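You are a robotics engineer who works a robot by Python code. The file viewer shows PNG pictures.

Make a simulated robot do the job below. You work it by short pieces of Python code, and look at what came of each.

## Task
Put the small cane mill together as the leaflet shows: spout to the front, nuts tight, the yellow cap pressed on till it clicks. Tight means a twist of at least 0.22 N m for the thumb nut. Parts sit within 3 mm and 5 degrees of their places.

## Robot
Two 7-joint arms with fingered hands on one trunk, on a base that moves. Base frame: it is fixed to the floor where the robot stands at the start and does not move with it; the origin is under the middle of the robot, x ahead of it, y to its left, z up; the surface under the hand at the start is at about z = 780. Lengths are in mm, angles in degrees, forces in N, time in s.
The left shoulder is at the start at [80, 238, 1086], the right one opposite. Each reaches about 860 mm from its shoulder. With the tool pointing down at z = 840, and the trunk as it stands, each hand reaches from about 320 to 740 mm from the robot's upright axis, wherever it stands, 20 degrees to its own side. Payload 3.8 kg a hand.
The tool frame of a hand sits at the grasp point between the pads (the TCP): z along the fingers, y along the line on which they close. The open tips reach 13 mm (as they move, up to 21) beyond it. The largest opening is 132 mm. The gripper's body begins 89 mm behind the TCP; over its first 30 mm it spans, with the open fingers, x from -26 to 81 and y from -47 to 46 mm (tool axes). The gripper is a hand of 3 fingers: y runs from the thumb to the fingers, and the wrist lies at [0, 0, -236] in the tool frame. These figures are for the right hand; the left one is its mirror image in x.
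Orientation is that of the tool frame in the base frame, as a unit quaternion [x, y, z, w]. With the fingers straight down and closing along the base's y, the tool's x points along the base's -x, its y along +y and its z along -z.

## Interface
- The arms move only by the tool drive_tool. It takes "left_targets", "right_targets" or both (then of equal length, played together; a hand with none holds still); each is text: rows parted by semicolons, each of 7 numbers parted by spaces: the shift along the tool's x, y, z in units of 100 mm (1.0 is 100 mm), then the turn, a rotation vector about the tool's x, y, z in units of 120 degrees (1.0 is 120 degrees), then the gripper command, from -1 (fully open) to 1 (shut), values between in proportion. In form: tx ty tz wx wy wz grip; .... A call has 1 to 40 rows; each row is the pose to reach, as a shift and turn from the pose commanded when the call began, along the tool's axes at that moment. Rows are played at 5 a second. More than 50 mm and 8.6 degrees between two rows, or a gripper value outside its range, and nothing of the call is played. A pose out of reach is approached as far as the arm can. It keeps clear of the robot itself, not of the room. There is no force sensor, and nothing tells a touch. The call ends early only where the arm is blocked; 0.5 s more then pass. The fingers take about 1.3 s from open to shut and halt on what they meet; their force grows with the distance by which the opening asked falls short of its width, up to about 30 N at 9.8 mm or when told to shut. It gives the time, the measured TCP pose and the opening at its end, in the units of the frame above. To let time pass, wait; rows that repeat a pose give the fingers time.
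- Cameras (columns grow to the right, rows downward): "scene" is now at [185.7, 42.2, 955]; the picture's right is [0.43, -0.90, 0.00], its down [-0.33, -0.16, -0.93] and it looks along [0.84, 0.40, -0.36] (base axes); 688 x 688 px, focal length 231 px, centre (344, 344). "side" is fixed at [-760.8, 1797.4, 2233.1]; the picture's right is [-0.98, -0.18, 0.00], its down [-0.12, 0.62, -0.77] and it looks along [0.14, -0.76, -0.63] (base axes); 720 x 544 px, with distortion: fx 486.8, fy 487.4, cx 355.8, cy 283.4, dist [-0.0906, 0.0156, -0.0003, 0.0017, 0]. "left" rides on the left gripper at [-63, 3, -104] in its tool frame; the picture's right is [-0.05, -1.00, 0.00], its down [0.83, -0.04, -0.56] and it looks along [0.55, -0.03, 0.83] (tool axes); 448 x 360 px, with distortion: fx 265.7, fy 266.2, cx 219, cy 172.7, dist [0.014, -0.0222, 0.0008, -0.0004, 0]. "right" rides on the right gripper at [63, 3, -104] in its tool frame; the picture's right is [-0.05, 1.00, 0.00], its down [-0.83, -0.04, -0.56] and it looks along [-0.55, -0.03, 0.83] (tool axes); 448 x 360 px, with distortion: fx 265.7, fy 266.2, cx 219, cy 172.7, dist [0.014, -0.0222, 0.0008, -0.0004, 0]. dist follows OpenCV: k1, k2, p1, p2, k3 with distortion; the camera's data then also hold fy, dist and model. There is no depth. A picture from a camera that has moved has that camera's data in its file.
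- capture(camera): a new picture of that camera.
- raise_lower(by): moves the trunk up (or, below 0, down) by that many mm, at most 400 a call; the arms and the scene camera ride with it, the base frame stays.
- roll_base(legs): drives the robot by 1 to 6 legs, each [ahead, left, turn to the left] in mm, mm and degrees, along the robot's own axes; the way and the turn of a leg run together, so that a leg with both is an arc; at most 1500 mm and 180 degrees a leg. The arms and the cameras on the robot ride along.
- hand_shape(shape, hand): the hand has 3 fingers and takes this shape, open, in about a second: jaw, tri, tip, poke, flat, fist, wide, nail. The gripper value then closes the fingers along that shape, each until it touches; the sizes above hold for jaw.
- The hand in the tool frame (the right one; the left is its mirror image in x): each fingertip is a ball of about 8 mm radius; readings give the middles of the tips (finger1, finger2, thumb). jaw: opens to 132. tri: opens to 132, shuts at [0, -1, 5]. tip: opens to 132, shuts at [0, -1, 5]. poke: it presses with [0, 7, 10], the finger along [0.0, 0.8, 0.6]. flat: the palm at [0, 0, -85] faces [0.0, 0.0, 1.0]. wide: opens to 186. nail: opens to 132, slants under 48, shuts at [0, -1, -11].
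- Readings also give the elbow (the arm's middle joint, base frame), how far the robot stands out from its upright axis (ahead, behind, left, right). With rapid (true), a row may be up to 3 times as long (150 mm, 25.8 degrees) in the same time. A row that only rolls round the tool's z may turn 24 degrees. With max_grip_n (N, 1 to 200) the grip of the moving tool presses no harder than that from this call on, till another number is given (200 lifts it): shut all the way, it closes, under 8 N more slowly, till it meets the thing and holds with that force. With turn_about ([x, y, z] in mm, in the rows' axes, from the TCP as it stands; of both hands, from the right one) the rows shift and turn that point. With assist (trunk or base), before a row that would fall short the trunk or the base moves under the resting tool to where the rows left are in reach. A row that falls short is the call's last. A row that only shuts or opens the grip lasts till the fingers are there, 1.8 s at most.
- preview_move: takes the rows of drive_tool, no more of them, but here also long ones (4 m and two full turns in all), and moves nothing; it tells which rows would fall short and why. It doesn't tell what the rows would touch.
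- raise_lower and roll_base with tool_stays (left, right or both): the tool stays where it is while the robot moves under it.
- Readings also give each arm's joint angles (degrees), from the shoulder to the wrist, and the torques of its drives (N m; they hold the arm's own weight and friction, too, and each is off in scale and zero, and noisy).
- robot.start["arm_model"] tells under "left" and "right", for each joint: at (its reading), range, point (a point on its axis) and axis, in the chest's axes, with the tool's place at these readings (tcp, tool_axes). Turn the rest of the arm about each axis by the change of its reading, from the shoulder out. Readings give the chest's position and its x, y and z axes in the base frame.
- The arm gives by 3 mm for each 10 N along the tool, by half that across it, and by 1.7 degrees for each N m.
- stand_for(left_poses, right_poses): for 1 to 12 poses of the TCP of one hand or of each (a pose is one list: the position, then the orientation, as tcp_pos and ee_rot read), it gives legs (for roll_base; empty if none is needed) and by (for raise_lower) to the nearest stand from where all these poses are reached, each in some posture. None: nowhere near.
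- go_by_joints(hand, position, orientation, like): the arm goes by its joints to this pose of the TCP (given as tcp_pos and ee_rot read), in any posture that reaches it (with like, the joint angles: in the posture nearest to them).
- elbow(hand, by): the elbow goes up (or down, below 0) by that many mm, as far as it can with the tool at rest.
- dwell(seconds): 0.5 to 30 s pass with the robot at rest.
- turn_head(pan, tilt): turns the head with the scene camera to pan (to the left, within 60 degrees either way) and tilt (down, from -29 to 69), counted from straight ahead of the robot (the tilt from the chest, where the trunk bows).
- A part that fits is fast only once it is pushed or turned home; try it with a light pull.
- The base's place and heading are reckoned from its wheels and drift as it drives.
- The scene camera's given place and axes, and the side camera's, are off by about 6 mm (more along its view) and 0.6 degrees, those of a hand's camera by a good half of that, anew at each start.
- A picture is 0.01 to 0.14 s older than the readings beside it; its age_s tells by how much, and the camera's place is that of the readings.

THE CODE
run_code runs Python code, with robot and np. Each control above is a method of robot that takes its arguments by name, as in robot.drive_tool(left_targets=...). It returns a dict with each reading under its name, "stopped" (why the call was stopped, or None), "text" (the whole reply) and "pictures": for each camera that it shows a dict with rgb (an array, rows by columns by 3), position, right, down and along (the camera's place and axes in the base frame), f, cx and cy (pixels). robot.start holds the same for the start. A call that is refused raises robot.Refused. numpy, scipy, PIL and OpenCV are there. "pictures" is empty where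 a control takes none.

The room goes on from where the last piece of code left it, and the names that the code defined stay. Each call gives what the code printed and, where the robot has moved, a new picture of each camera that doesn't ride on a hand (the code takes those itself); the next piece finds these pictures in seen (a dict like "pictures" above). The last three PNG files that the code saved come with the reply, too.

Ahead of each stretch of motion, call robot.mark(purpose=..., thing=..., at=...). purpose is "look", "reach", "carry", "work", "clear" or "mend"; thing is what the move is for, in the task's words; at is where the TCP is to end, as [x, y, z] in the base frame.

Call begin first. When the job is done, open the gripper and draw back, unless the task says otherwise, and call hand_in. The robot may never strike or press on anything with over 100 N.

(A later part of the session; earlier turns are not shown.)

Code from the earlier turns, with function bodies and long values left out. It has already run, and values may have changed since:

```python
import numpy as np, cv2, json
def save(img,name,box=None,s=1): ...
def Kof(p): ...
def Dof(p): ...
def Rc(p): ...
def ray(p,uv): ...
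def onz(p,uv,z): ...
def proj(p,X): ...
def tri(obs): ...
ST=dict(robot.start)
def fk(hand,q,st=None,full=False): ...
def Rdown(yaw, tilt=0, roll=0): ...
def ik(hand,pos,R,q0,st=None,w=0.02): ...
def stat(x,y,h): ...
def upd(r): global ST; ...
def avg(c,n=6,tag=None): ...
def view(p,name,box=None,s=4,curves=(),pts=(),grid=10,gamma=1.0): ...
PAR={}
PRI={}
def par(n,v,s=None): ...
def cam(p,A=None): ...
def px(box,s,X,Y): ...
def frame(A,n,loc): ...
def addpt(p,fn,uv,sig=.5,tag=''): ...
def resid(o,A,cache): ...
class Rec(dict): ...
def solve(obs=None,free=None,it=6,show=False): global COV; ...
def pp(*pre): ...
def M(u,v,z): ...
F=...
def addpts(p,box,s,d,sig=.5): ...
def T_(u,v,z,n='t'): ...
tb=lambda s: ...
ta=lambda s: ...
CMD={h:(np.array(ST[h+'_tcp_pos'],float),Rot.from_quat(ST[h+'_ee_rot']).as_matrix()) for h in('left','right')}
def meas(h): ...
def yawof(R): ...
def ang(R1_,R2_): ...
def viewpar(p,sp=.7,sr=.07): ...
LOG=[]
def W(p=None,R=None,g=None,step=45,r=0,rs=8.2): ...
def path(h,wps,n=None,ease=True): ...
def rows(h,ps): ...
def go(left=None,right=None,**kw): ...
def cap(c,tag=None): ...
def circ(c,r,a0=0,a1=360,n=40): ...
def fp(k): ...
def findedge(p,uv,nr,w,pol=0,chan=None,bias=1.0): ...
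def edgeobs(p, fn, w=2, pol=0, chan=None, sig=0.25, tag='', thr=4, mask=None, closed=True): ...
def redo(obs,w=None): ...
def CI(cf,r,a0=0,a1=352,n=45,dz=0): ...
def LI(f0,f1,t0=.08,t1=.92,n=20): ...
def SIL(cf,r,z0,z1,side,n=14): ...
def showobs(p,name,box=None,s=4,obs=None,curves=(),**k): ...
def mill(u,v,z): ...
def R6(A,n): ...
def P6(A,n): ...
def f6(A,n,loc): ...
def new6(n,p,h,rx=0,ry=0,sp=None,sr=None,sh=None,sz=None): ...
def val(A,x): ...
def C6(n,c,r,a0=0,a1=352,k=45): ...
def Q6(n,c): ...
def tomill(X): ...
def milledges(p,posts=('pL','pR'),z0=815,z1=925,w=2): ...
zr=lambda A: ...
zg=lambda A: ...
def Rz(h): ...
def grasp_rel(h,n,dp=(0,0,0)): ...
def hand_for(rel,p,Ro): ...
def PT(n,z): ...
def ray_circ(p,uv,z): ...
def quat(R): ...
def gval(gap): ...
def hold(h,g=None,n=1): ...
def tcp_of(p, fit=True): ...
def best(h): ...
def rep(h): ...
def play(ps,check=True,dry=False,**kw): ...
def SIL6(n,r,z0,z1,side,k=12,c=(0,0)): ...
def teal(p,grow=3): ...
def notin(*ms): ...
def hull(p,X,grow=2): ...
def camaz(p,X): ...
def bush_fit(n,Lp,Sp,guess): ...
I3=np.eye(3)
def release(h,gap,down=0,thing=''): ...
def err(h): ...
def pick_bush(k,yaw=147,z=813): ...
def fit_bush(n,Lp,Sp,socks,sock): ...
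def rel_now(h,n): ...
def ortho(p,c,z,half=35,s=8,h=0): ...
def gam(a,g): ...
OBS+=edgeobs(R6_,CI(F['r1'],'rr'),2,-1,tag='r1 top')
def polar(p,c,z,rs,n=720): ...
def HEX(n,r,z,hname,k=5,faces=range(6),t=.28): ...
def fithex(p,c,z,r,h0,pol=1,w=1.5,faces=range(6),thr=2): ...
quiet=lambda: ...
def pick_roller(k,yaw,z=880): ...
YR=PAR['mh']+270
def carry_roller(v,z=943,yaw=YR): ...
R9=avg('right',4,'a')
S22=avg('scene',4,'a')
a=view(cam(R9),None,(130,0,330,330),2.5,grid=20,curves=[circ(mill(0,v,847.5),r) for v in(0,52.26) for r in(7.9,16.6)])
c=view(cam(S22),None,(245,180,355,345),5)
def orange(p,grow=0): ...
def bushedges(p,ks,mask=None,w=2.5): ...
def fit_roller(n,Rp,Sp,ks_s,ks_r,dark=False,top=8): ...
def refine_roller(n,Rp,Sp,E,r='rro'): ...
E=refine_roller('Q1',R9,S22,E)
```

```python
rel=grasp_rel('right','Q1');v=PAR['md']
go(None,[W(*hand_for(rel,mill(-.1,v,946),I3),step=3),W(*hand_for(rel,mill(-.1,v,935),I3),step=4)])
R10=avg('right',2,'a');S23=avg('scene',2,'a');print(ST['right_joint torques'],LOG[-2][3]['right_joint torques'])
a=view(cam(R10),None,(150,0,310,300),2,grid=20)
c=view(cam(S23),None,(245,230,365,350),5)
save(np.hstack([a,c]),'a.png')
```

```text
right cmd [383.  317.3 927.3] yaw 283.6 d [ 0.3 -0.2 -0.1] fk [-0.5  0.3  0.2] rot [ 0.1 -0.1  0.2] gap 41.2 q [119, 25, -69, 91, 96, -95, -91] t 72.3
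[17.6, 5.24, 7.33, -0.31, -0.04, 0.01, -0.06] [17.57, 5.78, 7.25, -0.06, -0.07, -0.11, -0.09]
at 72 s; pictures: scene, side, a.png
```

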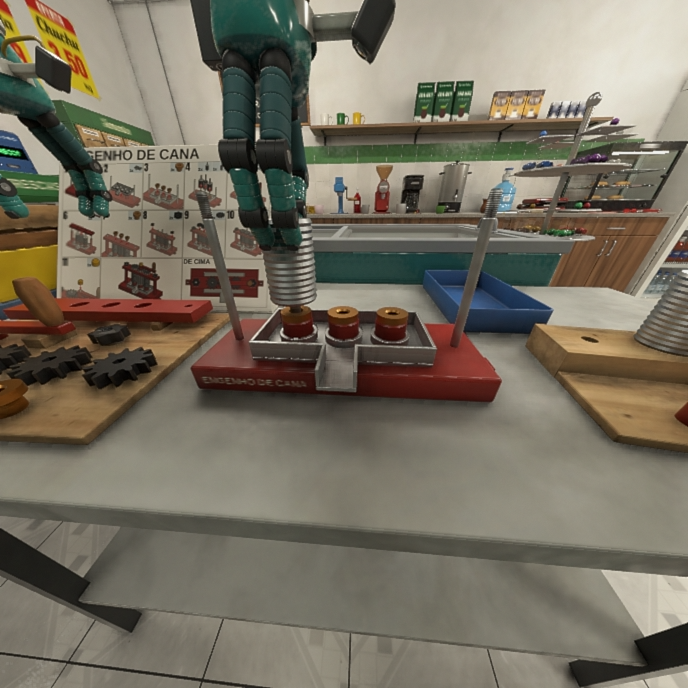

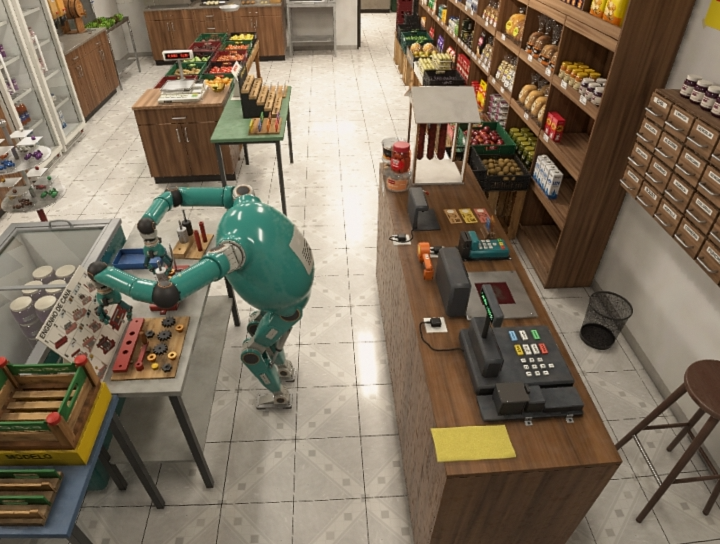

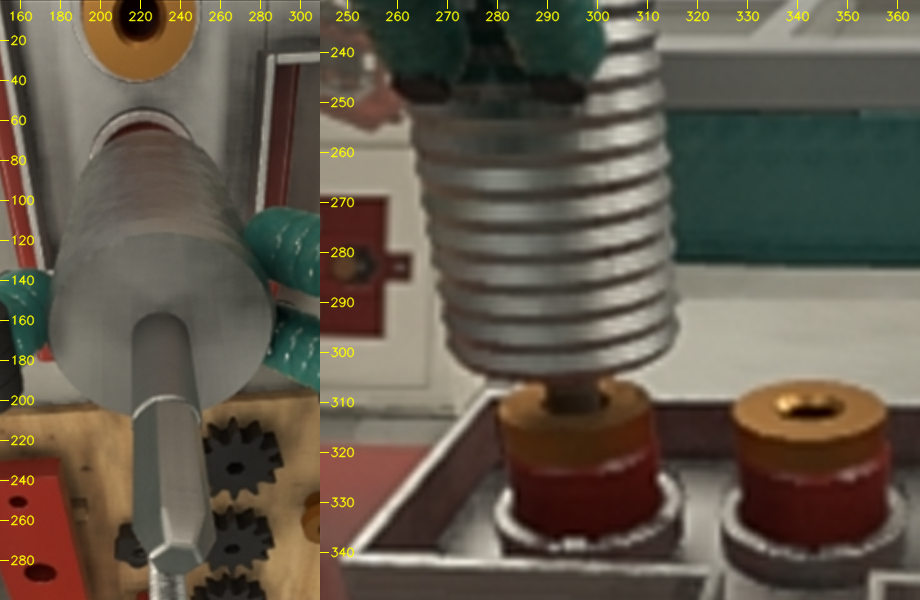

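```python
go(None,[W(*hand_for(rel,mill(-.1,v,921.3),I3),step=5)])
release('right',68,0,'first grooved roller')
p0=CMD['right'][0];r3=fp('r3')
robot.mark(purpose='reach',thing='dark roller',at=[r3[0],r3[1],884])
go(None,[W(p0+[0,0,30],step=20),W(p0+[0,-5,100],r=40),W((r3[0]-5,r3[1]+25,1020),276,r=45),W((r3[0]+2,r3[1],975),step=15)])
R11=avg('right',4,'a');S24=avg('scene',3,'a')
a=view(cam(R11),None,(130,0,330,200),3,grid=20,curves=[circ(fp('r3'),24.5)])
c=view(cam(S24),None,(240,150,360,350),3)
save(np.hstack([a,c]),'a.png')
```

```text
right cmd [383.  317.3 913.6] yaw 283.6 d [-0.4  0.7  0.1] fk [-1.   0.4  0.6] rot [ 0.2 -0.1  0.2] gap 40.7 q [118, 25, -70, 92, 94, -94, -91] t 73.4
right cmd [383.  317.3 913.6] yaw 283.6 d [-0.5  0.8  0.1] fk [-0.9  0.8  1.3] rot [0.1 0.  0.2] gap 67.4 q [118, 25, -70, 92, 94, -94, -91] t 74.6
right cmd [ 492.7 -139.5  975. ] yaw 276.0 d [ 0.7 -1.4  0.7] fk [ 0.8 -0.9  0.8] rot [0.1 0.2 0.2] gap 67.5 q [100, 98, -60, 109, 106, -97, -139] t 78.5
at 78 s; pictures: scene, side, a.png
```

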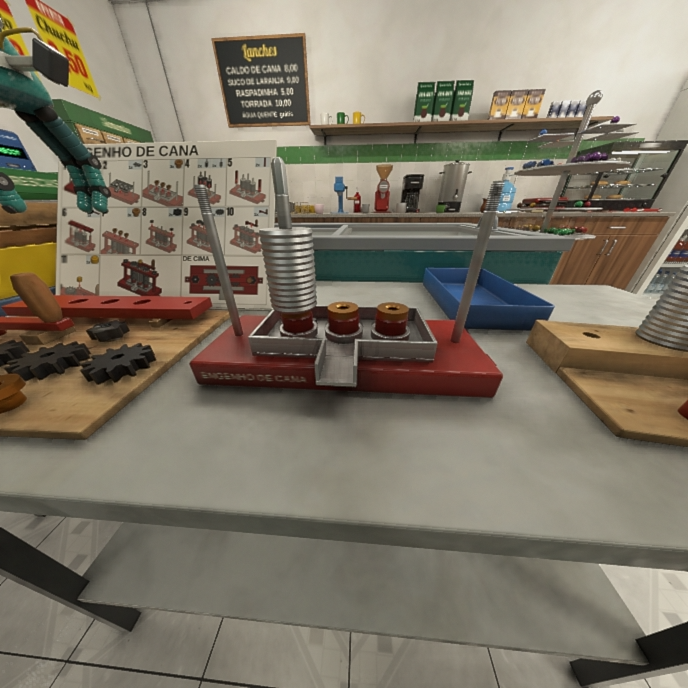

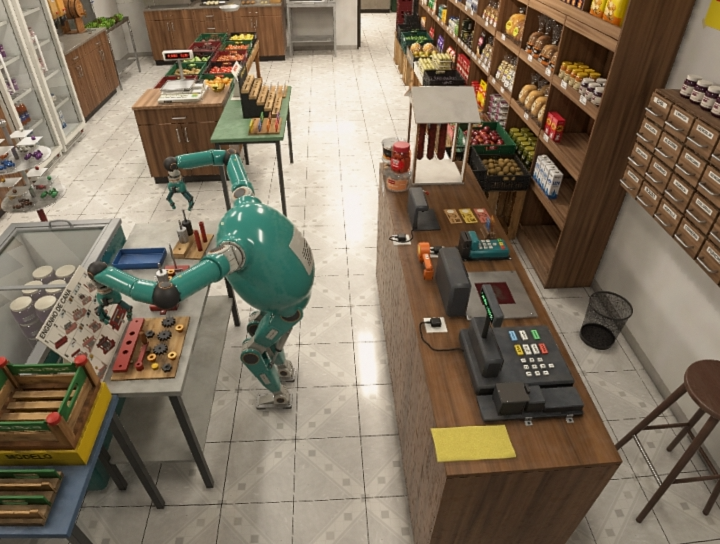

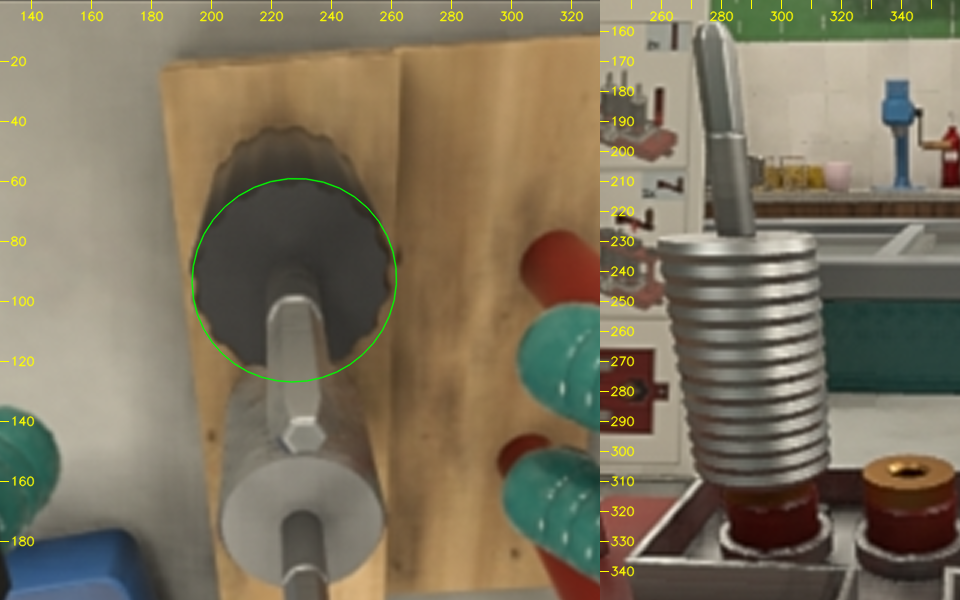

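```python
def axis_z(p,uv,c):
    o,d=ray(cam(p),uv);s=((c[:2]-o[:2])@d[:2])/(d[:2]@d[:2]);X=o+s*d;return X
viewpar(R11)
OBS+=edgeobs(R11,CI(F['r2'],'rr'),2,0,tag='r2 top')
par('rdr',24.2);OBS+=edgeobs(R11,CI(F['r3'],'rdr',-30,50,20),2,0,tag='r3')+edgeobs(R11,CI(F['r3'],'rdr',150,230,20),2,0,tag='r3')+edgeobs(R11,CI(F['r3'],'rdr',235,325,20),2,0,tag='r3')
solve();pp('r')
X=axis_z(R11,px((130,0),3,304,435),fp('r3'));print(X,fp('r3'))
print(fithex(R11,X,X[2],3.6,6,pol=-1))
save(np.hstack([ortho(R11,X,X[2],8,25),gam(ortho(R11,fp('r3'),PAR['rzt'],28,200/28),.6)[:400]]),'a.png')
```

```text
median abs px 0.16
right0=-1.38(0.60)  right1=2.59(0.72)  right2=3.30(1.03)  right3=-0.33(0.06)  right4=-0.24(0.07)  right5=0.25(0.08)  r1x=476.58(0.48)  r1y=-1.42(0.49)  r2x=483.97(0.54)  r2y=-71.05(0.56)  r3x=491.01(0.62)  r3y=-140.35(0.68)  rzt=888.32(1.06)  rzb=813.64(1.03)  rzp=939.59(1.06)  rzh=914.62(1.13)  rr=23.07(0.07)  rs=5.94(0.05)  rro=24.54(0.00)  rdr=23.56(0.11)
[ 491.29 -140.3   962.98] [ 491.01 -140.35  888.32]
[ 491.38 -140.35    7.02    3.62]
at 78 s; pictures: a.png
```

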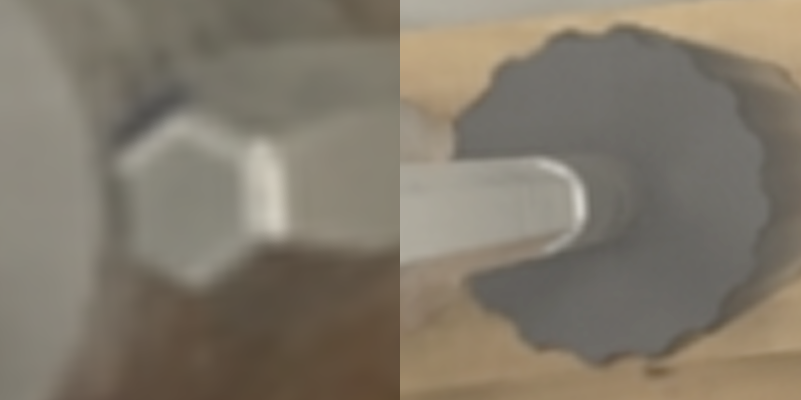

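```python
pick_roller('r3',276,884)
p0=CMD['right'][0]
robot.mark(purpose='carry',thing='dark roller',at=mill(2,0,918).tolist())
t=mill(-1.5,0,947)-2*Rdown(YR)[:,1]
go(None,[W(p0+[0,0,30],step=8),W(p0+[0,0,95],step=25,r=30),W(mill(125,-290,985),r=60),W(mill(105,-150,980),YR,r=70),W(mill(85,-15,978),r=50),W(t+[0,0,22],step=30,r=15),W(t,step=7)],dry=True)
wps=[W(p0+[0,0,30],step=8),W(p0+[0,0,95],step=25,r=30),W(mill(125,-370,985),r=50),W(mill(115,-150,980),YR,r=70),W(mill(85,-15,978),r=50),W(t+[0,0,22],step=30,r=15),W(t,step=7)]
for p,R,g in path('right',wps): print(tomill(p)[0].round(), 'to r2 %.0f'%np.linalg.norm((p-fp('r2'))[:2]))
```

```text
right cmd [ 493.  -140.1  884. ] yaw 276.0 d [-1.4  0.1 -0.6] fk [-0.7  1.6  0.2] rot [0.1 0.2 0.2] gap 41.9 q [90, 98, -64, 113, 99, -83, -138] t 81.4
[[11.8, 27.7, 5.1], [-11.4, 29.1, 4.9], [0.8, -29.0, 3.0]]
23 rows; every row is in reach
[  -0. -419.  888.] to r2 70
[  -0. -419.  895.] to r2 70
[  -0. -419.  903.] to r2 70
[  -0. -419.  911.] to r2 70
[  -0. -419.  928.] to r2 70
[  -0. -419.  952.] to r2 70
[   9. -415.  974.] to r2 66
[  48. -400.  981.] to r2 65
[  88. -384.  983.] to r2 88
[ 117. -354.  984.] to r2 110
[ 122. -311.  984.] to r2 122
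[ 120. -268.  983.] to r2 140
[ 118. -225.  982.] to r2 167
[ 116. -182.  981.] to r2 200
[ 110. -139.  980.] to r2 234
[103. -97. 979.] to r2 270
[ 94. -55. 979.] to r2 307
[ 73. -21. 977.] to r2 335
[ 48.  -9. 974.] to r2 344
[ 20.  -3. 971.] to r2 347
[  3.  -0. 963.] to r2 349
[  1.  -0. 957.] to r2 350
[  0.  -0. 950.] to r2 350
[  0.  -0. 947.] to r2 350
at 81 s; pictures: scene, side
```

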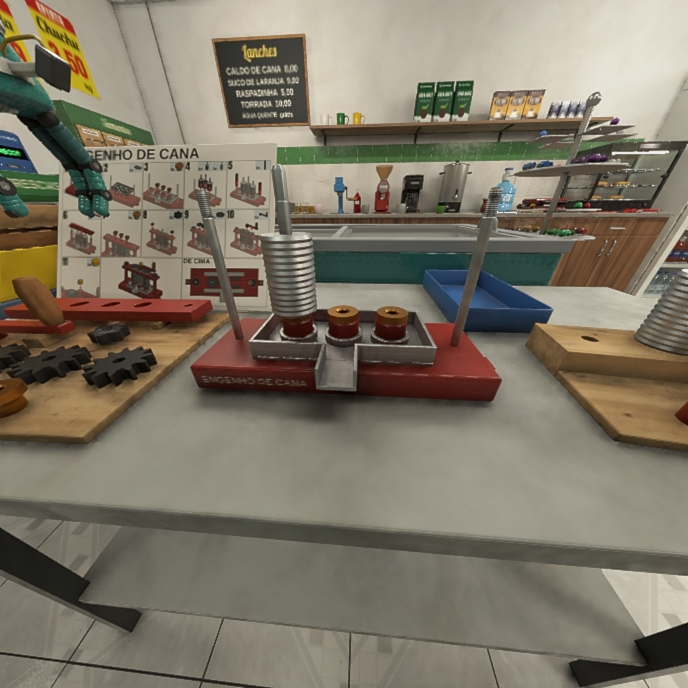

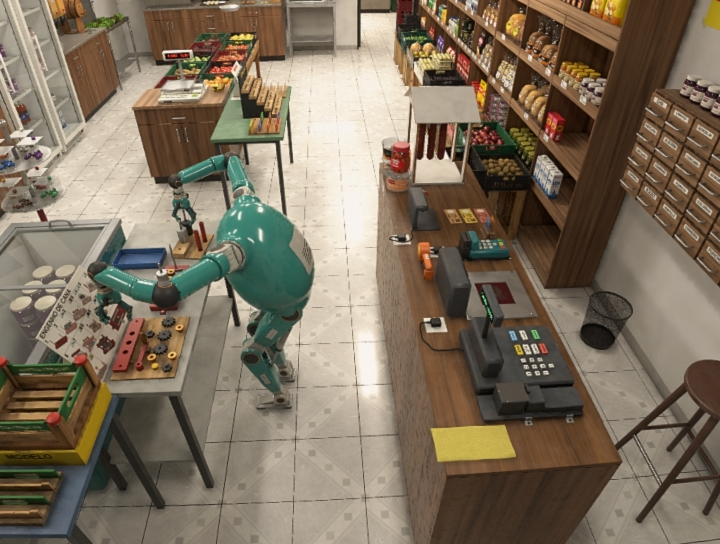

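```python
t=mill(-1.5,-2,947)-2*Rdown(YR)[:,1]
wps=[W(p0+[0,0,30],step=8),W(p0+[0,0,95],step=25,r=30),W(mill(110,-385,985),r=50),W(mill(110,-150,980),YR,r=70),W(mill(85,-20,978),r=50),W(t+[0,0,22]+Rz(PAR['mh'])@[0,-2,0],step=28,r=15),W(t,step=7)]
go(None,wps)
R12=avg('right',4,'a');S25=avg('scene',4,'a')
def fit_roller(n,Rp,Sp,ks_s,ks_r,dark=False,top=8,others=()):
    p,R=tcp_of(Rp,False);new6(n,p+R@[-.8,2,-top],0,sr=1,sh=.001,sz=1.5)
    az=camaz(Rp,P6(PAR,n));tl=teal(Rp,3);ts=teal(Sp,1)
    def body(p,z0,z1,r=25): return hull(p,np.r_[f6(PAR,n,circ([0,0,z0],r)),f6(PAR,n,circ([0,0,z1],r))],2)
    oth=[hull(Sp,np.r_[circ(mill(0,v,847),25),circ(mill(0,v,922),25)],2) for v in others]
    mr=notin(body(Rp,0,-75),tl);ms=notin(body(Sp,0,-75),body(Sp,-75,-98,7),*oth)
    E=milledges(Sp,w=3,z1=900)+bushedges(Sp,ks_s,ms)+bushedges(Rp,ks_r,mr,4)
    sh=hull(Rp,np.r_[f6(PAR,n,circ([0,0,0],6.5)),f6(PAR,n,circ([0,0,75],6.5))],4)
    if not dark: E+=edgeobs(Rp,C6(n,(0,0,0),'rr',az+110,az+250,40),3,0,tag='top',mask=notin(tl,sh))
    rb=24.2 if dark else 'rro'
    for sd in(-1,1):
        E+=edgeobs(Rp,SIL6(n,'rs',3,23,sd),3,closed=False,tag='shaft',thr=2)
        E+=edgeobs(Sp,SIL6(n,'rs',-92,-84,sd),3,closed=False,tag='stub')
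        E+=edgeobs(Rp,SIL6(n,rb,-70,-18,sd,20),3,closed=False,tag='body',mask=notin(tl),thr=3,sig=.6 if dark else .25)
    E+=edgeobs(Rp,C6(n,(0,0,-74),rb,az-65,az+65,30),3,0,tag='bottom',sig=.4 if dark else .25)
    E+=edgeobs(Rp,C6(n,(0,0,0),'rs',az-70,az+70,14),3,1,tag='shaft foot')
    azs=camaz(Sp,P6(PAR,n));E+=edgeobs(Sp,C6(n,(0,0,-74.6),rb if dark else 'rr',azs-50,azs+60,20),3,0,tag='bottom')
    fr=lambda s:s.startswith((n,'v%d_'%Rp['id'],'v%d_'%Sp['id'],'lb'))
    solve(E,fr);redo(E,1.5);solve(E,fr);pp(n,'lb');print(tomill(f6(PAR,n,[[0,0,0],[0,0,-96]])))
    u,v=proj(cam(Sp),f6(PAR,n,[0,0,-96]))[0].astype(int)
    b=showobs(Rp,None,(150,0,310,240),3,obs=E,gamma=.7);c=showobs(Sp,None,(u-65,v-99,u+65,v+45),5,obs=E)
    save(np.hstack([b,c]),'a.png');return E
E=fit_roller('Q2',R12,S25,'MR','R',True,4.3,[52.26])
```

```text
right cmd [395.5 265.3 947. ] yaw 283.6 d [ 0.1 -0.2 -0.6] fk [-0.5 -1.1  0.2] rot [-0.3  0.1 -0.3] gap 40.6 q [118, 34, -67, 100, 98, -98, -91] t 86.3
median abs px 0.21
median abs px 0.20
lbz=847.71(0.54)  lbLu=-0.15(0.00)  lbLv=-0.05(0.00)  lbMu=-0.10(0.31)  lbMv=0.49(0.20)  lbRu=0.28(0.28)  lbRv=-0.58(0.15)  Q2x=394.56(0.30)  Q2y=264.14(0.28)  Q2z=951.64(0.53)  Q2h=0.00(0.00)  Q2rx=-0.00(0.17)  Q2ry=-0.79(0.11)
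[[ -0.71  -2.9  951.64]
 [  0.58  -3.22 855.65]]
at 86 s; pictures: scene, side, a.png
```

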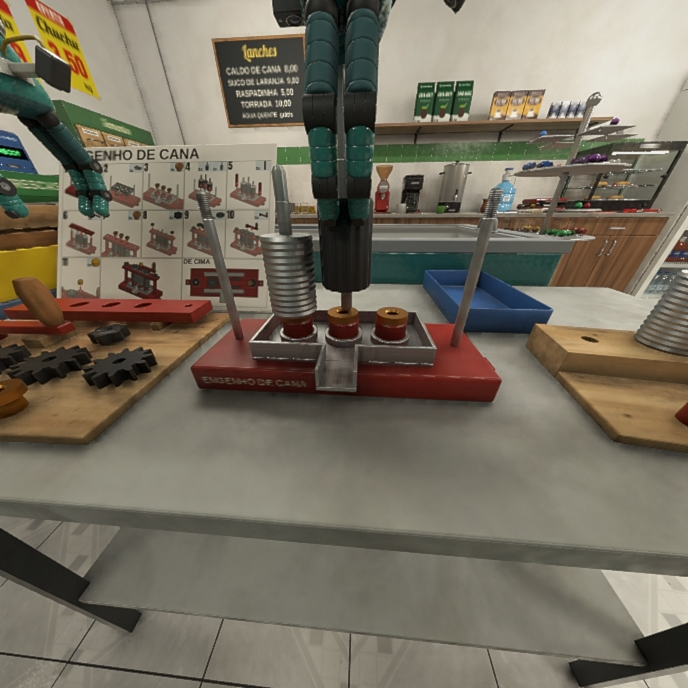

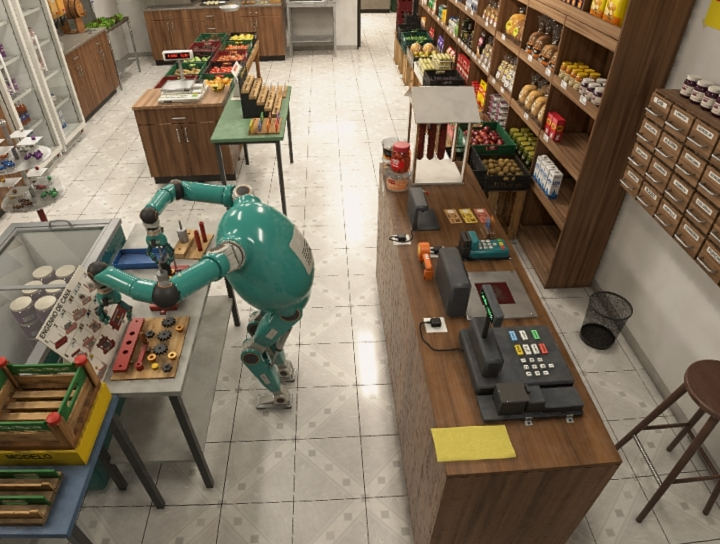

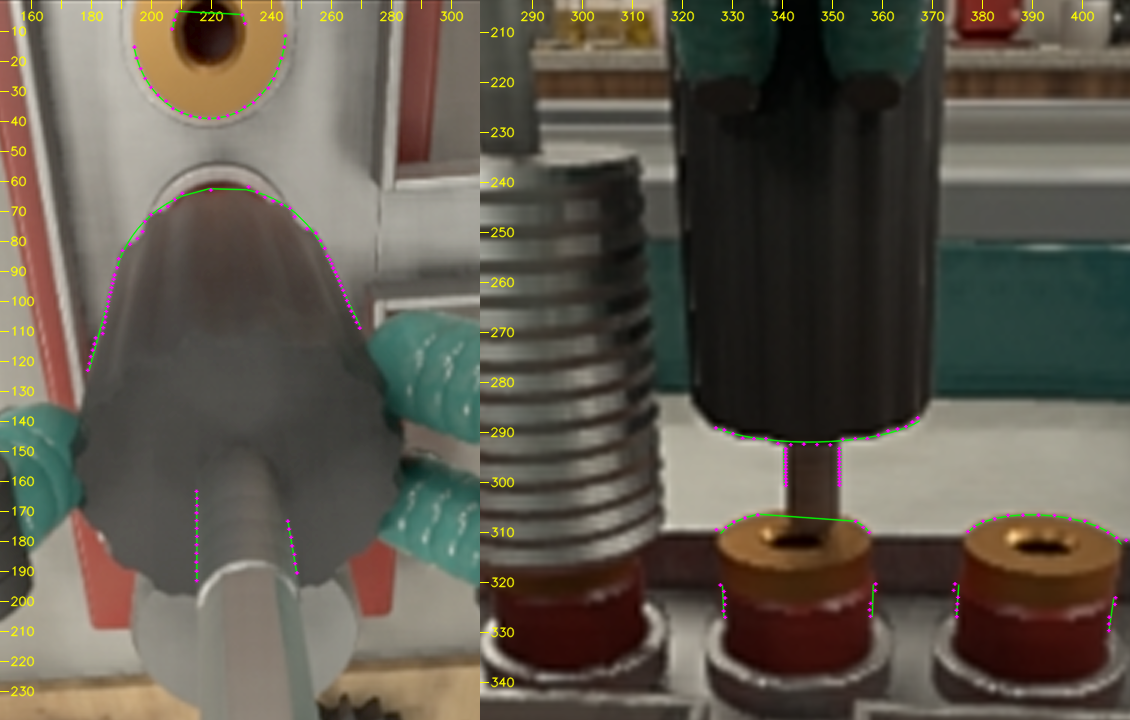

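```python
def shift(p,q,box):
    a,b=[cv2.cvtColor(x['rgb'],cv2.COLOR_RGB2GRAY).astype(np.float32) for x in(p,q)]
    x0,y0,x1,y1=box;m=8;r=cv2.matchTemplate(b[y0-m:y1+m,x0-m:x1+m],a[y0:y1,x0:x1],cv2.TM_CCOEFF_NORMED)
    j,i=np.unravel_index(r.argmax(),r.shape);return i-m,j-m,round(float(r.max()),2)
def seat_roller(n,u,v,Rp):
    rel=grasp_rel('right',n)
    go(None,[W(*hand_for(rel,mill(u,v,947),I3),step=3),W(*hand_for(rel,mill(u,v,935),I3),step=4)])
    q=avg('right',2,'a');s=shift(Rp,q,(216,180,247,215));e=err('right');print('slip',s,e)
    if max(abs(s[0]),abs(s[1]))>1 or e[2]>1.8: print('HOLD');return False
    go(None,[W(*hand_for(rel,mill(u,v,921.3),I3),step=5)]);return True
ok=seat_roller('Q2',-.1,.4,R12)
R13=avg('right',2,'a');S26=avg('scene',2,'a')
a=view(cam(R13),None,(150,0,310,300),2,grid=20)
c=view(cam(S26),None,(260,200,410,350),4)
save(np.hstack([a,c]),'a.png')
```

```text
right cmd [395.3 268.7 930.3] yaw 283.6 d [-0.7 -0.2 -0.2] fk [-1.  -0.6  0.7] rot [-0.  -0.1  0.3] gap 40.6 q [117, 33, -68, 99, 97, -96, -92] t 87.9
slip (np.int64(0), np.int64(0), 0.97) [-0.83 -0.39  0.24]
right cmd [395.3 268.7 916.6] yaw 283.6 d [-0.3  1.   1.9] fk [-0.9 -0.6  2.1] rot [ 0.1 -0.1  0.3] gap 40.6 q [116, 33, -69, 100, 96, -95, -92] t 89.0
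at 89 s; pictures: scene, side, a.png
```

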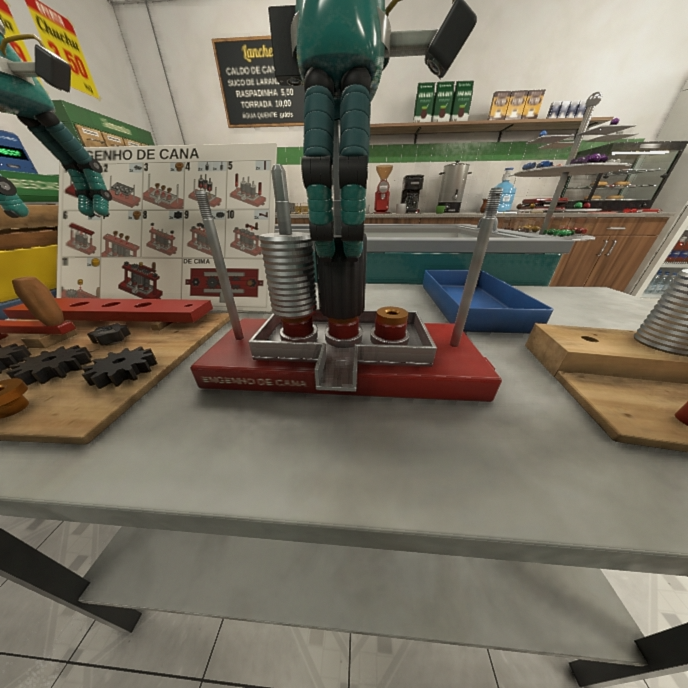

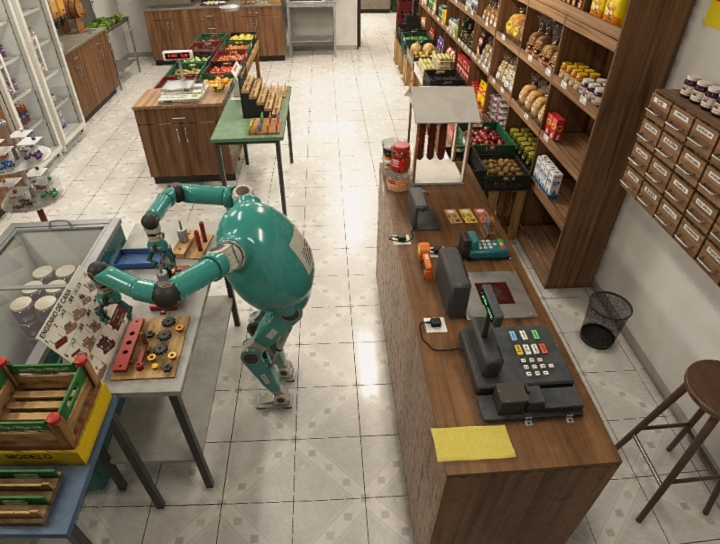

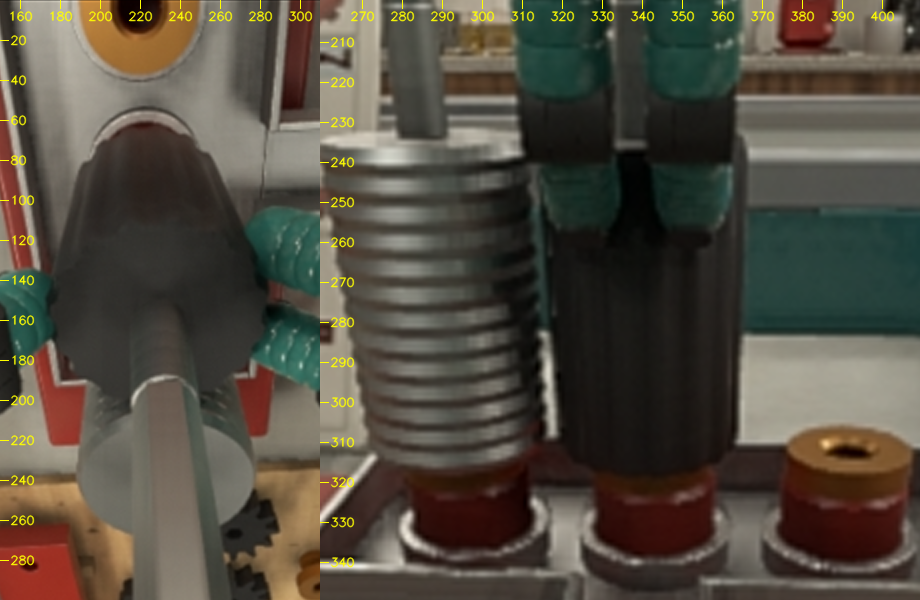

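```python
release('right',68,-1,'dark roller')
p0=CMD['right'][0];r2=fp('r2')
robot.mark(purpose='reach',thing='second grooved roller',at=[r2[0],r2[1],880])
go(None,[W(p0+[0,0,30],step=20),W(p0+[0,-3,115],r=35),W((r2[0]-3,r2[1]+20,1010),291,r=50),W((r2[0]+2,r2[1]+.7,945),step=15)])
R14=avg('right',4,'a');S27=avg('scene',3,'a')
X=axis_z(R14,proj(cam(R14),fp('r2p'))[0],fp('r2'));print(fithex(R14,fp('r2p'),PAR['rzp'],3.6,6,pol=-1,w=3),fp('r2p'))
a=view(cam(R14),None,(130,0,330,200),2,grid=20,curves=[circ(fp('r2'),23.1)])
save(np.hstack([a,ortho(R14,fp('r2p'),PAR['rzp'],8,25),view(cam(S27),None,(240,130,440,330),2)]),'a.png')
```

```text
right cmd [395.3 268.7 917.6] yaw 283.6 d [0.1 0.5 0.4] fk [-0.1 -1.2  0.7] rot [-0.  -0.1  0.3] gap 67.7 q [116, 33, -69, 100, 96, -95, -92] t 90.4
right cmd [486.  -70.4 945. ] yaw 291.0 d [-1.8 -0.5  0.9] fk [-1.4 -1.4  1.5] rot [-0.2 -0.1 -0.1] gap 67.8 q [99, 89, -59, 114, 102, -95, -141] t 94.0
[484.17 -71.83   5.01   3.53] [483.97 -71.05 939.59]
at 94 s; pictures: scene, side, a.png
```

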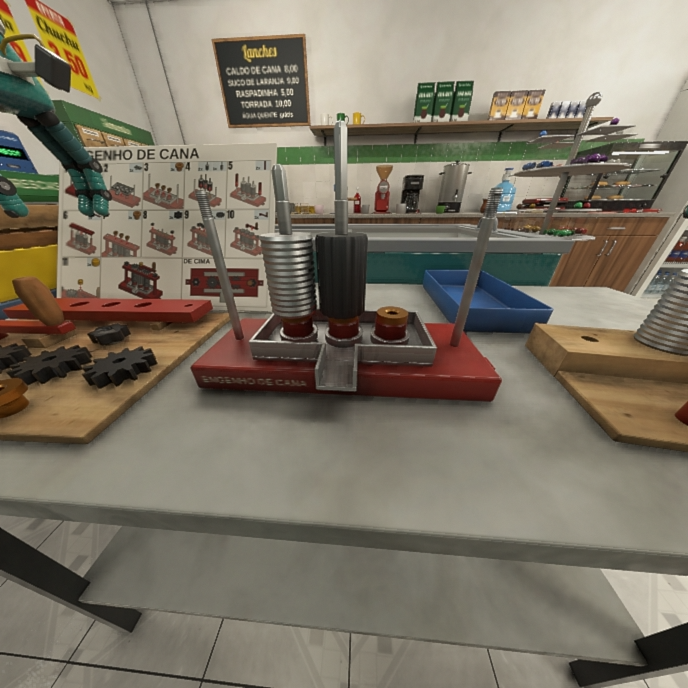

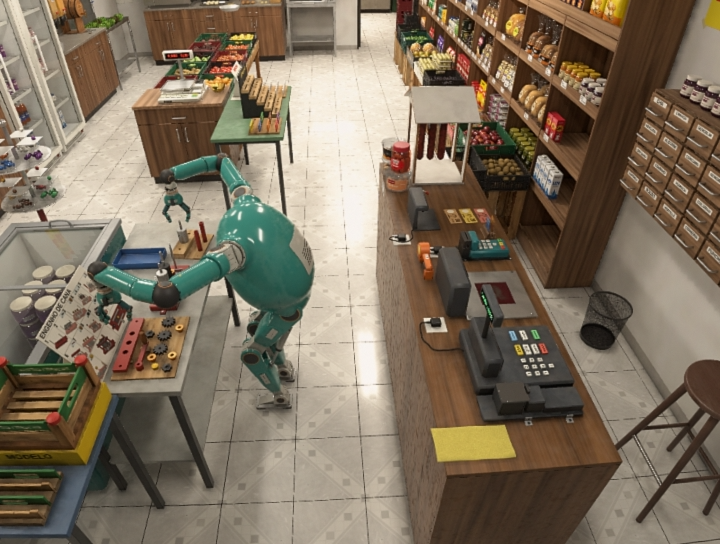

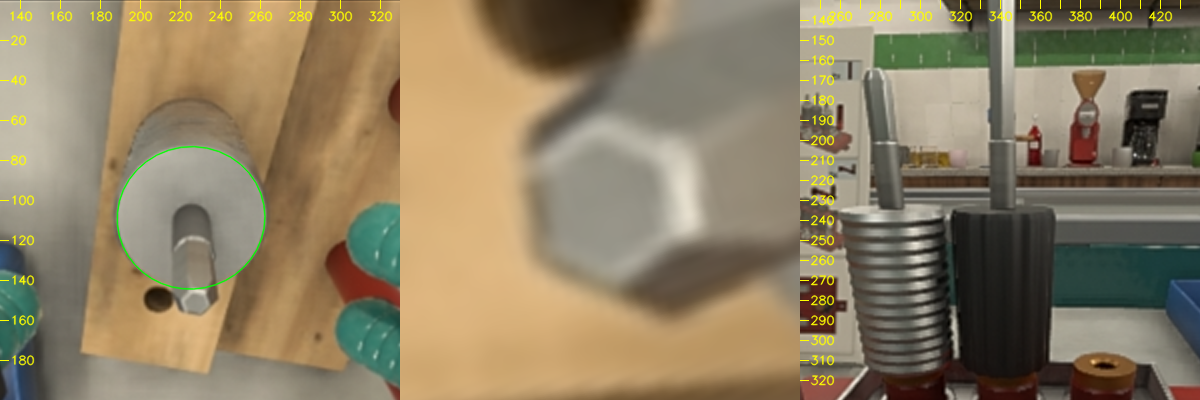

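```python
pick_roller('r2',290.5,880)
p0=CMD['right'][0]
robot.mark(purpose='carry',thing='second grooved roller',at=mill(2,-52.3,914).tolist())
t=mill(-1.8,-54.5,943)-2*Rdown(YR)[:,1]
go(None,[W(p0+[0,0,30],step=8),W(p0+[0,0,85],step=25,r=35),W(mill(105,-180,975),YR,r=70),W(mill(100,-62,975),r=45),W(t+[0,0,22]+Rz(PAR['mh'])@[0,-2,0],step=28,r=15),W(t,step=7)])
R15=avg('right',4,'a');S28=avg('scene',4,'a')
view(cam(R15),'b.png',(130,0,330,140),4,curves=[circ(mill(0,-PAR['md'],820.5),21.2),circ(mill(0,-PAR['md'],847.5),16.6)])
E=fit_roller('Q3',R15,S28,'R','',False,8.3,[0,52.26])
```

```text
right cmd [485.8 -70.4 880. ] yaw 290.5 d [-0.  -0.5  1.5] fk [-3.  -0.7  1.5] rot [-0.2  0.1 -0. ] gap 40.3 q [94, 89, -65, 117, 97, -86, -139] t 97.0
[[11.9, 27.0, 5.3], [-12.3, 28.8, 5.1], [0.5, -28.9, 4.2]]
right cmd [407.6 214.2 943. ] yaw 283.6 d [ 0.6  1.  -0.7] fk [ 0.5  1.4 -0.7] rot [-0.3  0.1  0.3] gap 40.1 q [116, 43, -67, 106, 99, -97, -94] t 101.4
median abs px 0.31
median abs px 0.23
lbz=849.41(0.52)  lbLu=-0.15(0.00)  lbLv=-0.05(0.00)  lbMu=-0.10(0.00)  lbMv=0.49(0.00)  lbRu=-0.01(0.35)  lbRv=-0.34(0.19)  Q3x=406.31(0.67)  Q3y=215.87(0.21)  Q3z=952.20(0.48)  Q3h=-0.00(0.00)  Q3rx=-0.03(0.12)  Q3ry=0.34(0.10)
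[[ -0.68 -52.58 952.2 ]
 [ -1.24 -52.48 856.2 ]]
at 101 s; pictures: scene, side, b.png, a.png
```

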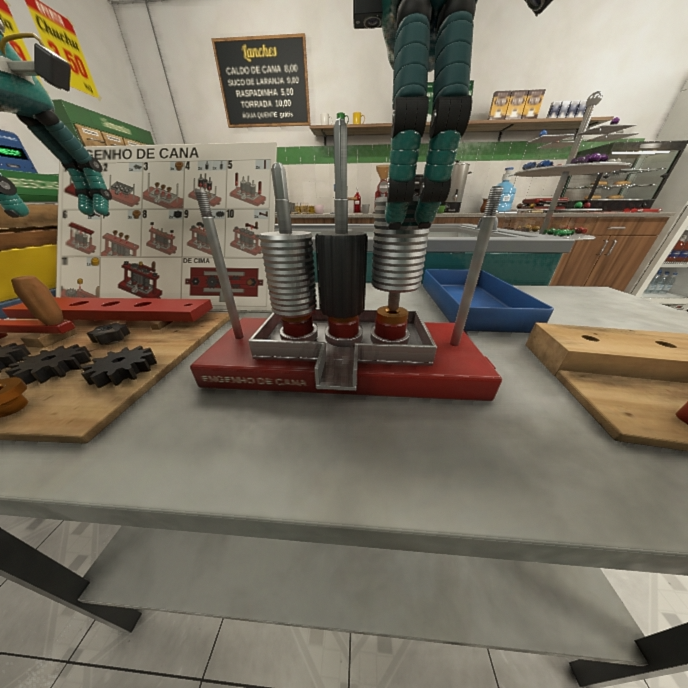

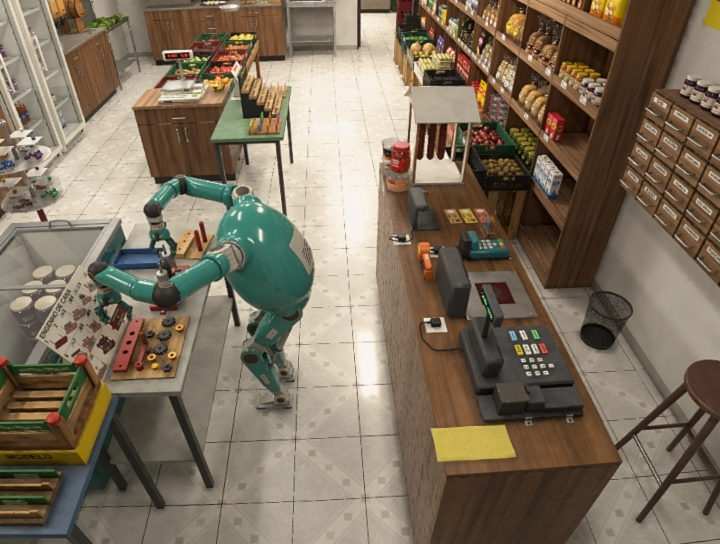

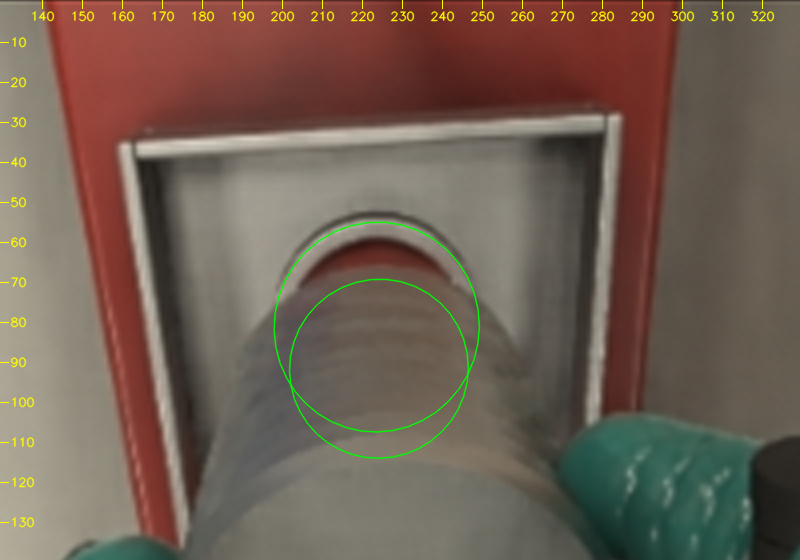

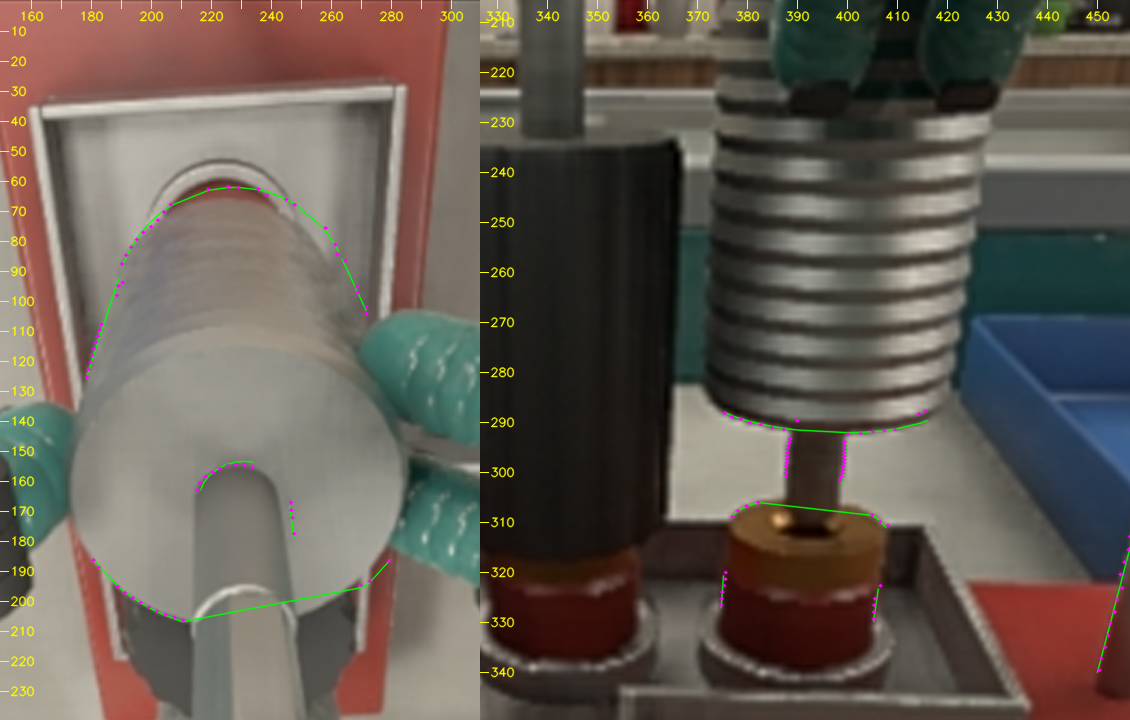

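```python
print(shift(R9,R15,(216,180,247,215)))
c9=cam(R9);c15=cam(R15);T=Rc(c15)@Rc(c9).T
q0=c15['position']+T@(P6(PAR,'Q1')-c9['position'])+Rdown(YR)@[.5,-.6,0]
Rq=T@R6(PAR,'Q1');ax=Rq[:,2];print(q0,ax)
n='Q3';Rp,Sp=R15,S28
for i in range(6): PAR[f'v{Rp["id"]}_{i}']=0;PAR[f'v{Sp["id"]}_{i}']=0
PAR['lbz']=847.5;PRI['lbz']=(847.5,.3)
new6(n,q0,0,-np.degrees(ax[1]),np.degrees(ax[0]),sr=1,sh=.001,sz=1)
az=camaz(Rp,P6(PAR,n));tl=teal(Rp,3)
body=lambda p,z0,z1,r=25: hull(p,np.r_[f6(PAR,n,circ([0,0,z0],r)),f6(PAR,n,circ([0,0,z1],r))],2)
sh=hull(Rp,np.r_[f6(PAR,n,circ([0,0,0],6.5)),f6(PAR,n,circ([0,0,75],6.5))],4)
E=edgeobs(Rp,C6(n,(0,0,0),'rr',az+110,az+250,40),1.5,0,tag='top',mask=notin(tl,sh))
for sd in(-1,1):
    E+=edgeobs(Rp,SIL6(n,'rs',3,23,sd),1.5,closed=False,tag='shaft',thr=2)+edgeobs(Sp,SIL6(n,'rs',-92,-84,sd),3,closed=False,tag='stub')+edgeobs(Rp,SIL6(n,'rro',-70,-18,sd,20),1.5,closed=False,tag='body',mask=notin(tl),thr=3)
E+=edgeobs(Rp,C6(n,(0,0,-73),'rro',az-55,az+55,30),1.5,0,tag='bottom')+edgeobs(Rp,C6(n,(0,0,0),'rs',az-70,az+70,14),2,1,tag='shaft foot')
azs=camaz(Sp,P6(PAR,n));E+=edgeobs(Sp,C6(n,(0,0,-74.6),'rr',azs-50,azs+60,20),3,0,tag='bottom')
E+=milledges(Sp,w=3,z1=900)+bushedges(Sp,'R',notin(body(Sp,0,-75),body(Sp,-75,-98,7)))
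par('mbe',58.8,1)
def baseedges(p,v0,v1,sides=(-1,1),mask=None,w=3):
    return sum([edgeobs(p,(lambda s:lambda A,o=None:frame(A,'m',[[s*A['mbe'],v,A['mzb']-1] for v in np.linspace(v0,v1,20)]))(s),w,closed=False,tag='base',mask=mask) for s in sides],[])
E+=baseedges(Rp,-112,-55)
fr=lambda s:s.startswith((n,'v%d_'%Rp['id'],'v%d_'%Sp['id'],'lbR','mbe'))
solve(E,fr);redo(E,1.3);solve(E,fr);pp(n,'lb','mbe');print(tomill(f6(PAR,n,[[0,0,0],[0,0,-96]])))
showobs(Rp,'a.png',(135,0,310,240),3,obs=E,gamma=.8);
```

```text
(np.int64(-1), np.int64(-2), 0.97)
[406.82 218.19 949.33] [-0.01  0.01  1.  ]
median abs px 0.18
median abs px 0.17
lbz=847.50(0.00)  lbLu=-0.15(0.00)  lbLv=-0.05(0.00)  lbMu=-0.10(0.00)  lbMv=0.49(0.00)  lbRu=-0.04(0.34)  lbRv=-0.27(0.20)  Q3x=407.16(0.19)  Q3y=215.69(0.19)  Q3z=949.77(0.20)  Q3h=-0.00(0.00)  Q3rx=0.34(0.11)  Q3ry=-0.93(0.09)  mbe=59.34(0.09)
[[  0.11 -52.96 949.77]
 [  1.76 -52.78 853.78]]
at 101 s; pictures: a.png
```

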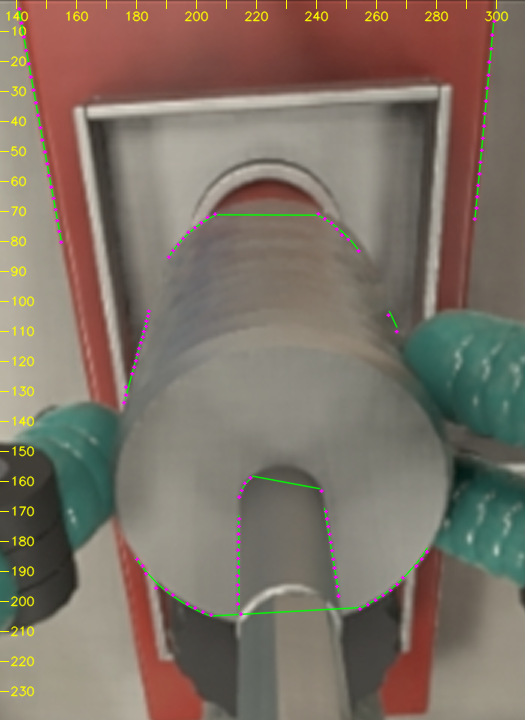

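```python
ok=seat_roller('Q3',0,-52.55,R15)
R16=avg('right',2,'a');S29=avg('scene',2,'a')
view(cam(S29),'a.png',(260,200,440,350),4);
```

```text
right cmd [407.3 214.5 928.2] yaw 283.6 d [ 0.6  1.1 -0.7] fk [-0.3  0.4 -1. ] rot [-0.1 -0.3  0.3] gap 40.0 q [114, 42, -68, 107, 98, -96, -94] t 102.9
slip (np.int64(0), np.int64(0), 0.96) [ 0.17  0.73 -0.85]
right cmd [407.3 214.5 914.5] yaw 283.6 d [-0.3 -0.2  0.8] fk [-0.2  0.4  0.5] rot [-0.1 -0.2  0.3] gap 40.1 q [113, 42, -68, 107, 96, -95, -94] t 104.0
at 104 s; pictures: scene, side, a.png
```

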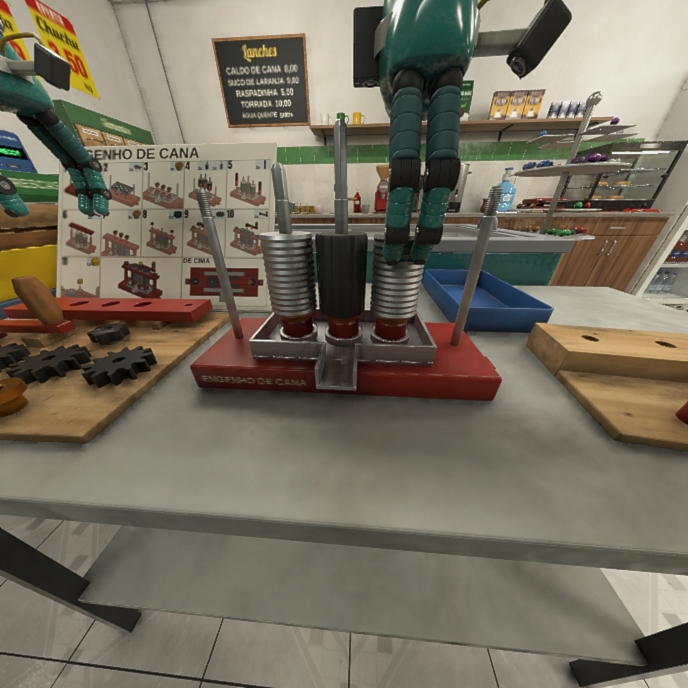

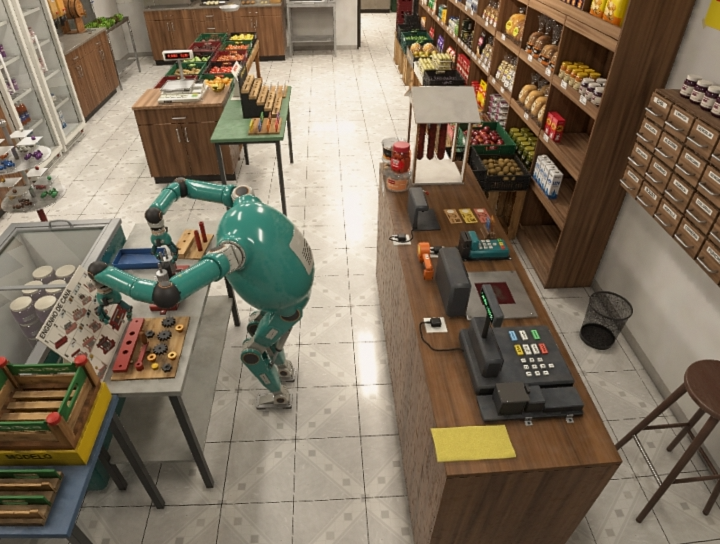

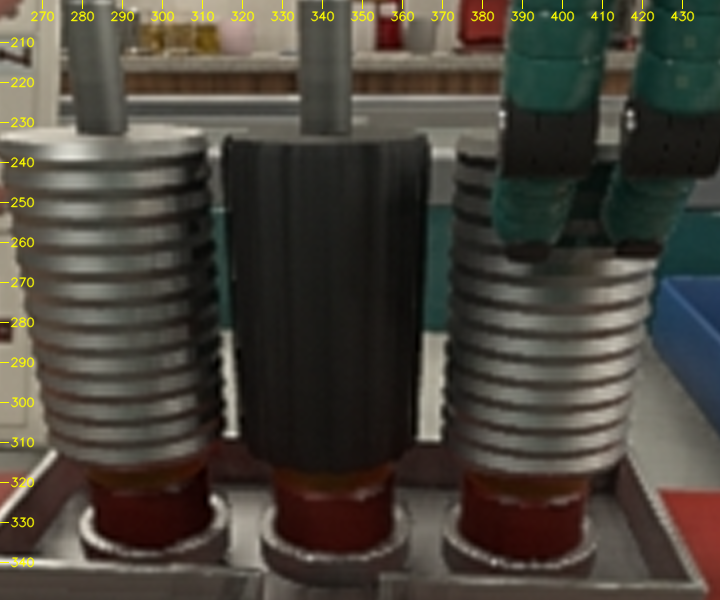

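```python
release('right',68,0,'second grooved roller')
p0=CMD['right'][0];u1=fp('u1');RY=Rdown(YR)
t=u1-2.8*RY[:,1]
robot.mark(purpose='reach',thing='first spacer tube',at=[t[0],t[1],888])
go(None,[W(p0+[0,0,30],step=20),W(p0+[0,-3,95],YR,r=35),W((t[0],t[1]+15,1000),r=50,g=gval(46)),W((t[0],t[1],925),step=20)])
R17=avg('right',4,'a');S30=avg('scene',4,'a')
view(cam(R17),'a.png',(130,0,330,200),3,grid=20,curves=[circ(fp('u1'),11.6),circ(fp('u1'),6.4)]);
```

```text
right cmd [407.3 214.5 914.5] yaw 283.6 d [-0.7  0.2 -0.4] fk [-0.1 -0.1 -0.6] rot [-0.2 -0.2  0.3] gap 67.4 q [113, 42, -69, 107, 96, -95, -94] t 105.2
right cmd [387.7 -40.8 925. ] yaw 283.6 d [-1.9  1.3 -0.3] fk [-2.1  0.5  0.1] rot [ 0.1 -0.1  0.2] gap 46.5 q [99, 94, -58, 137, 106, -90, -116] t 108.2
at 108 s; pictures: scene, side, a.png
```

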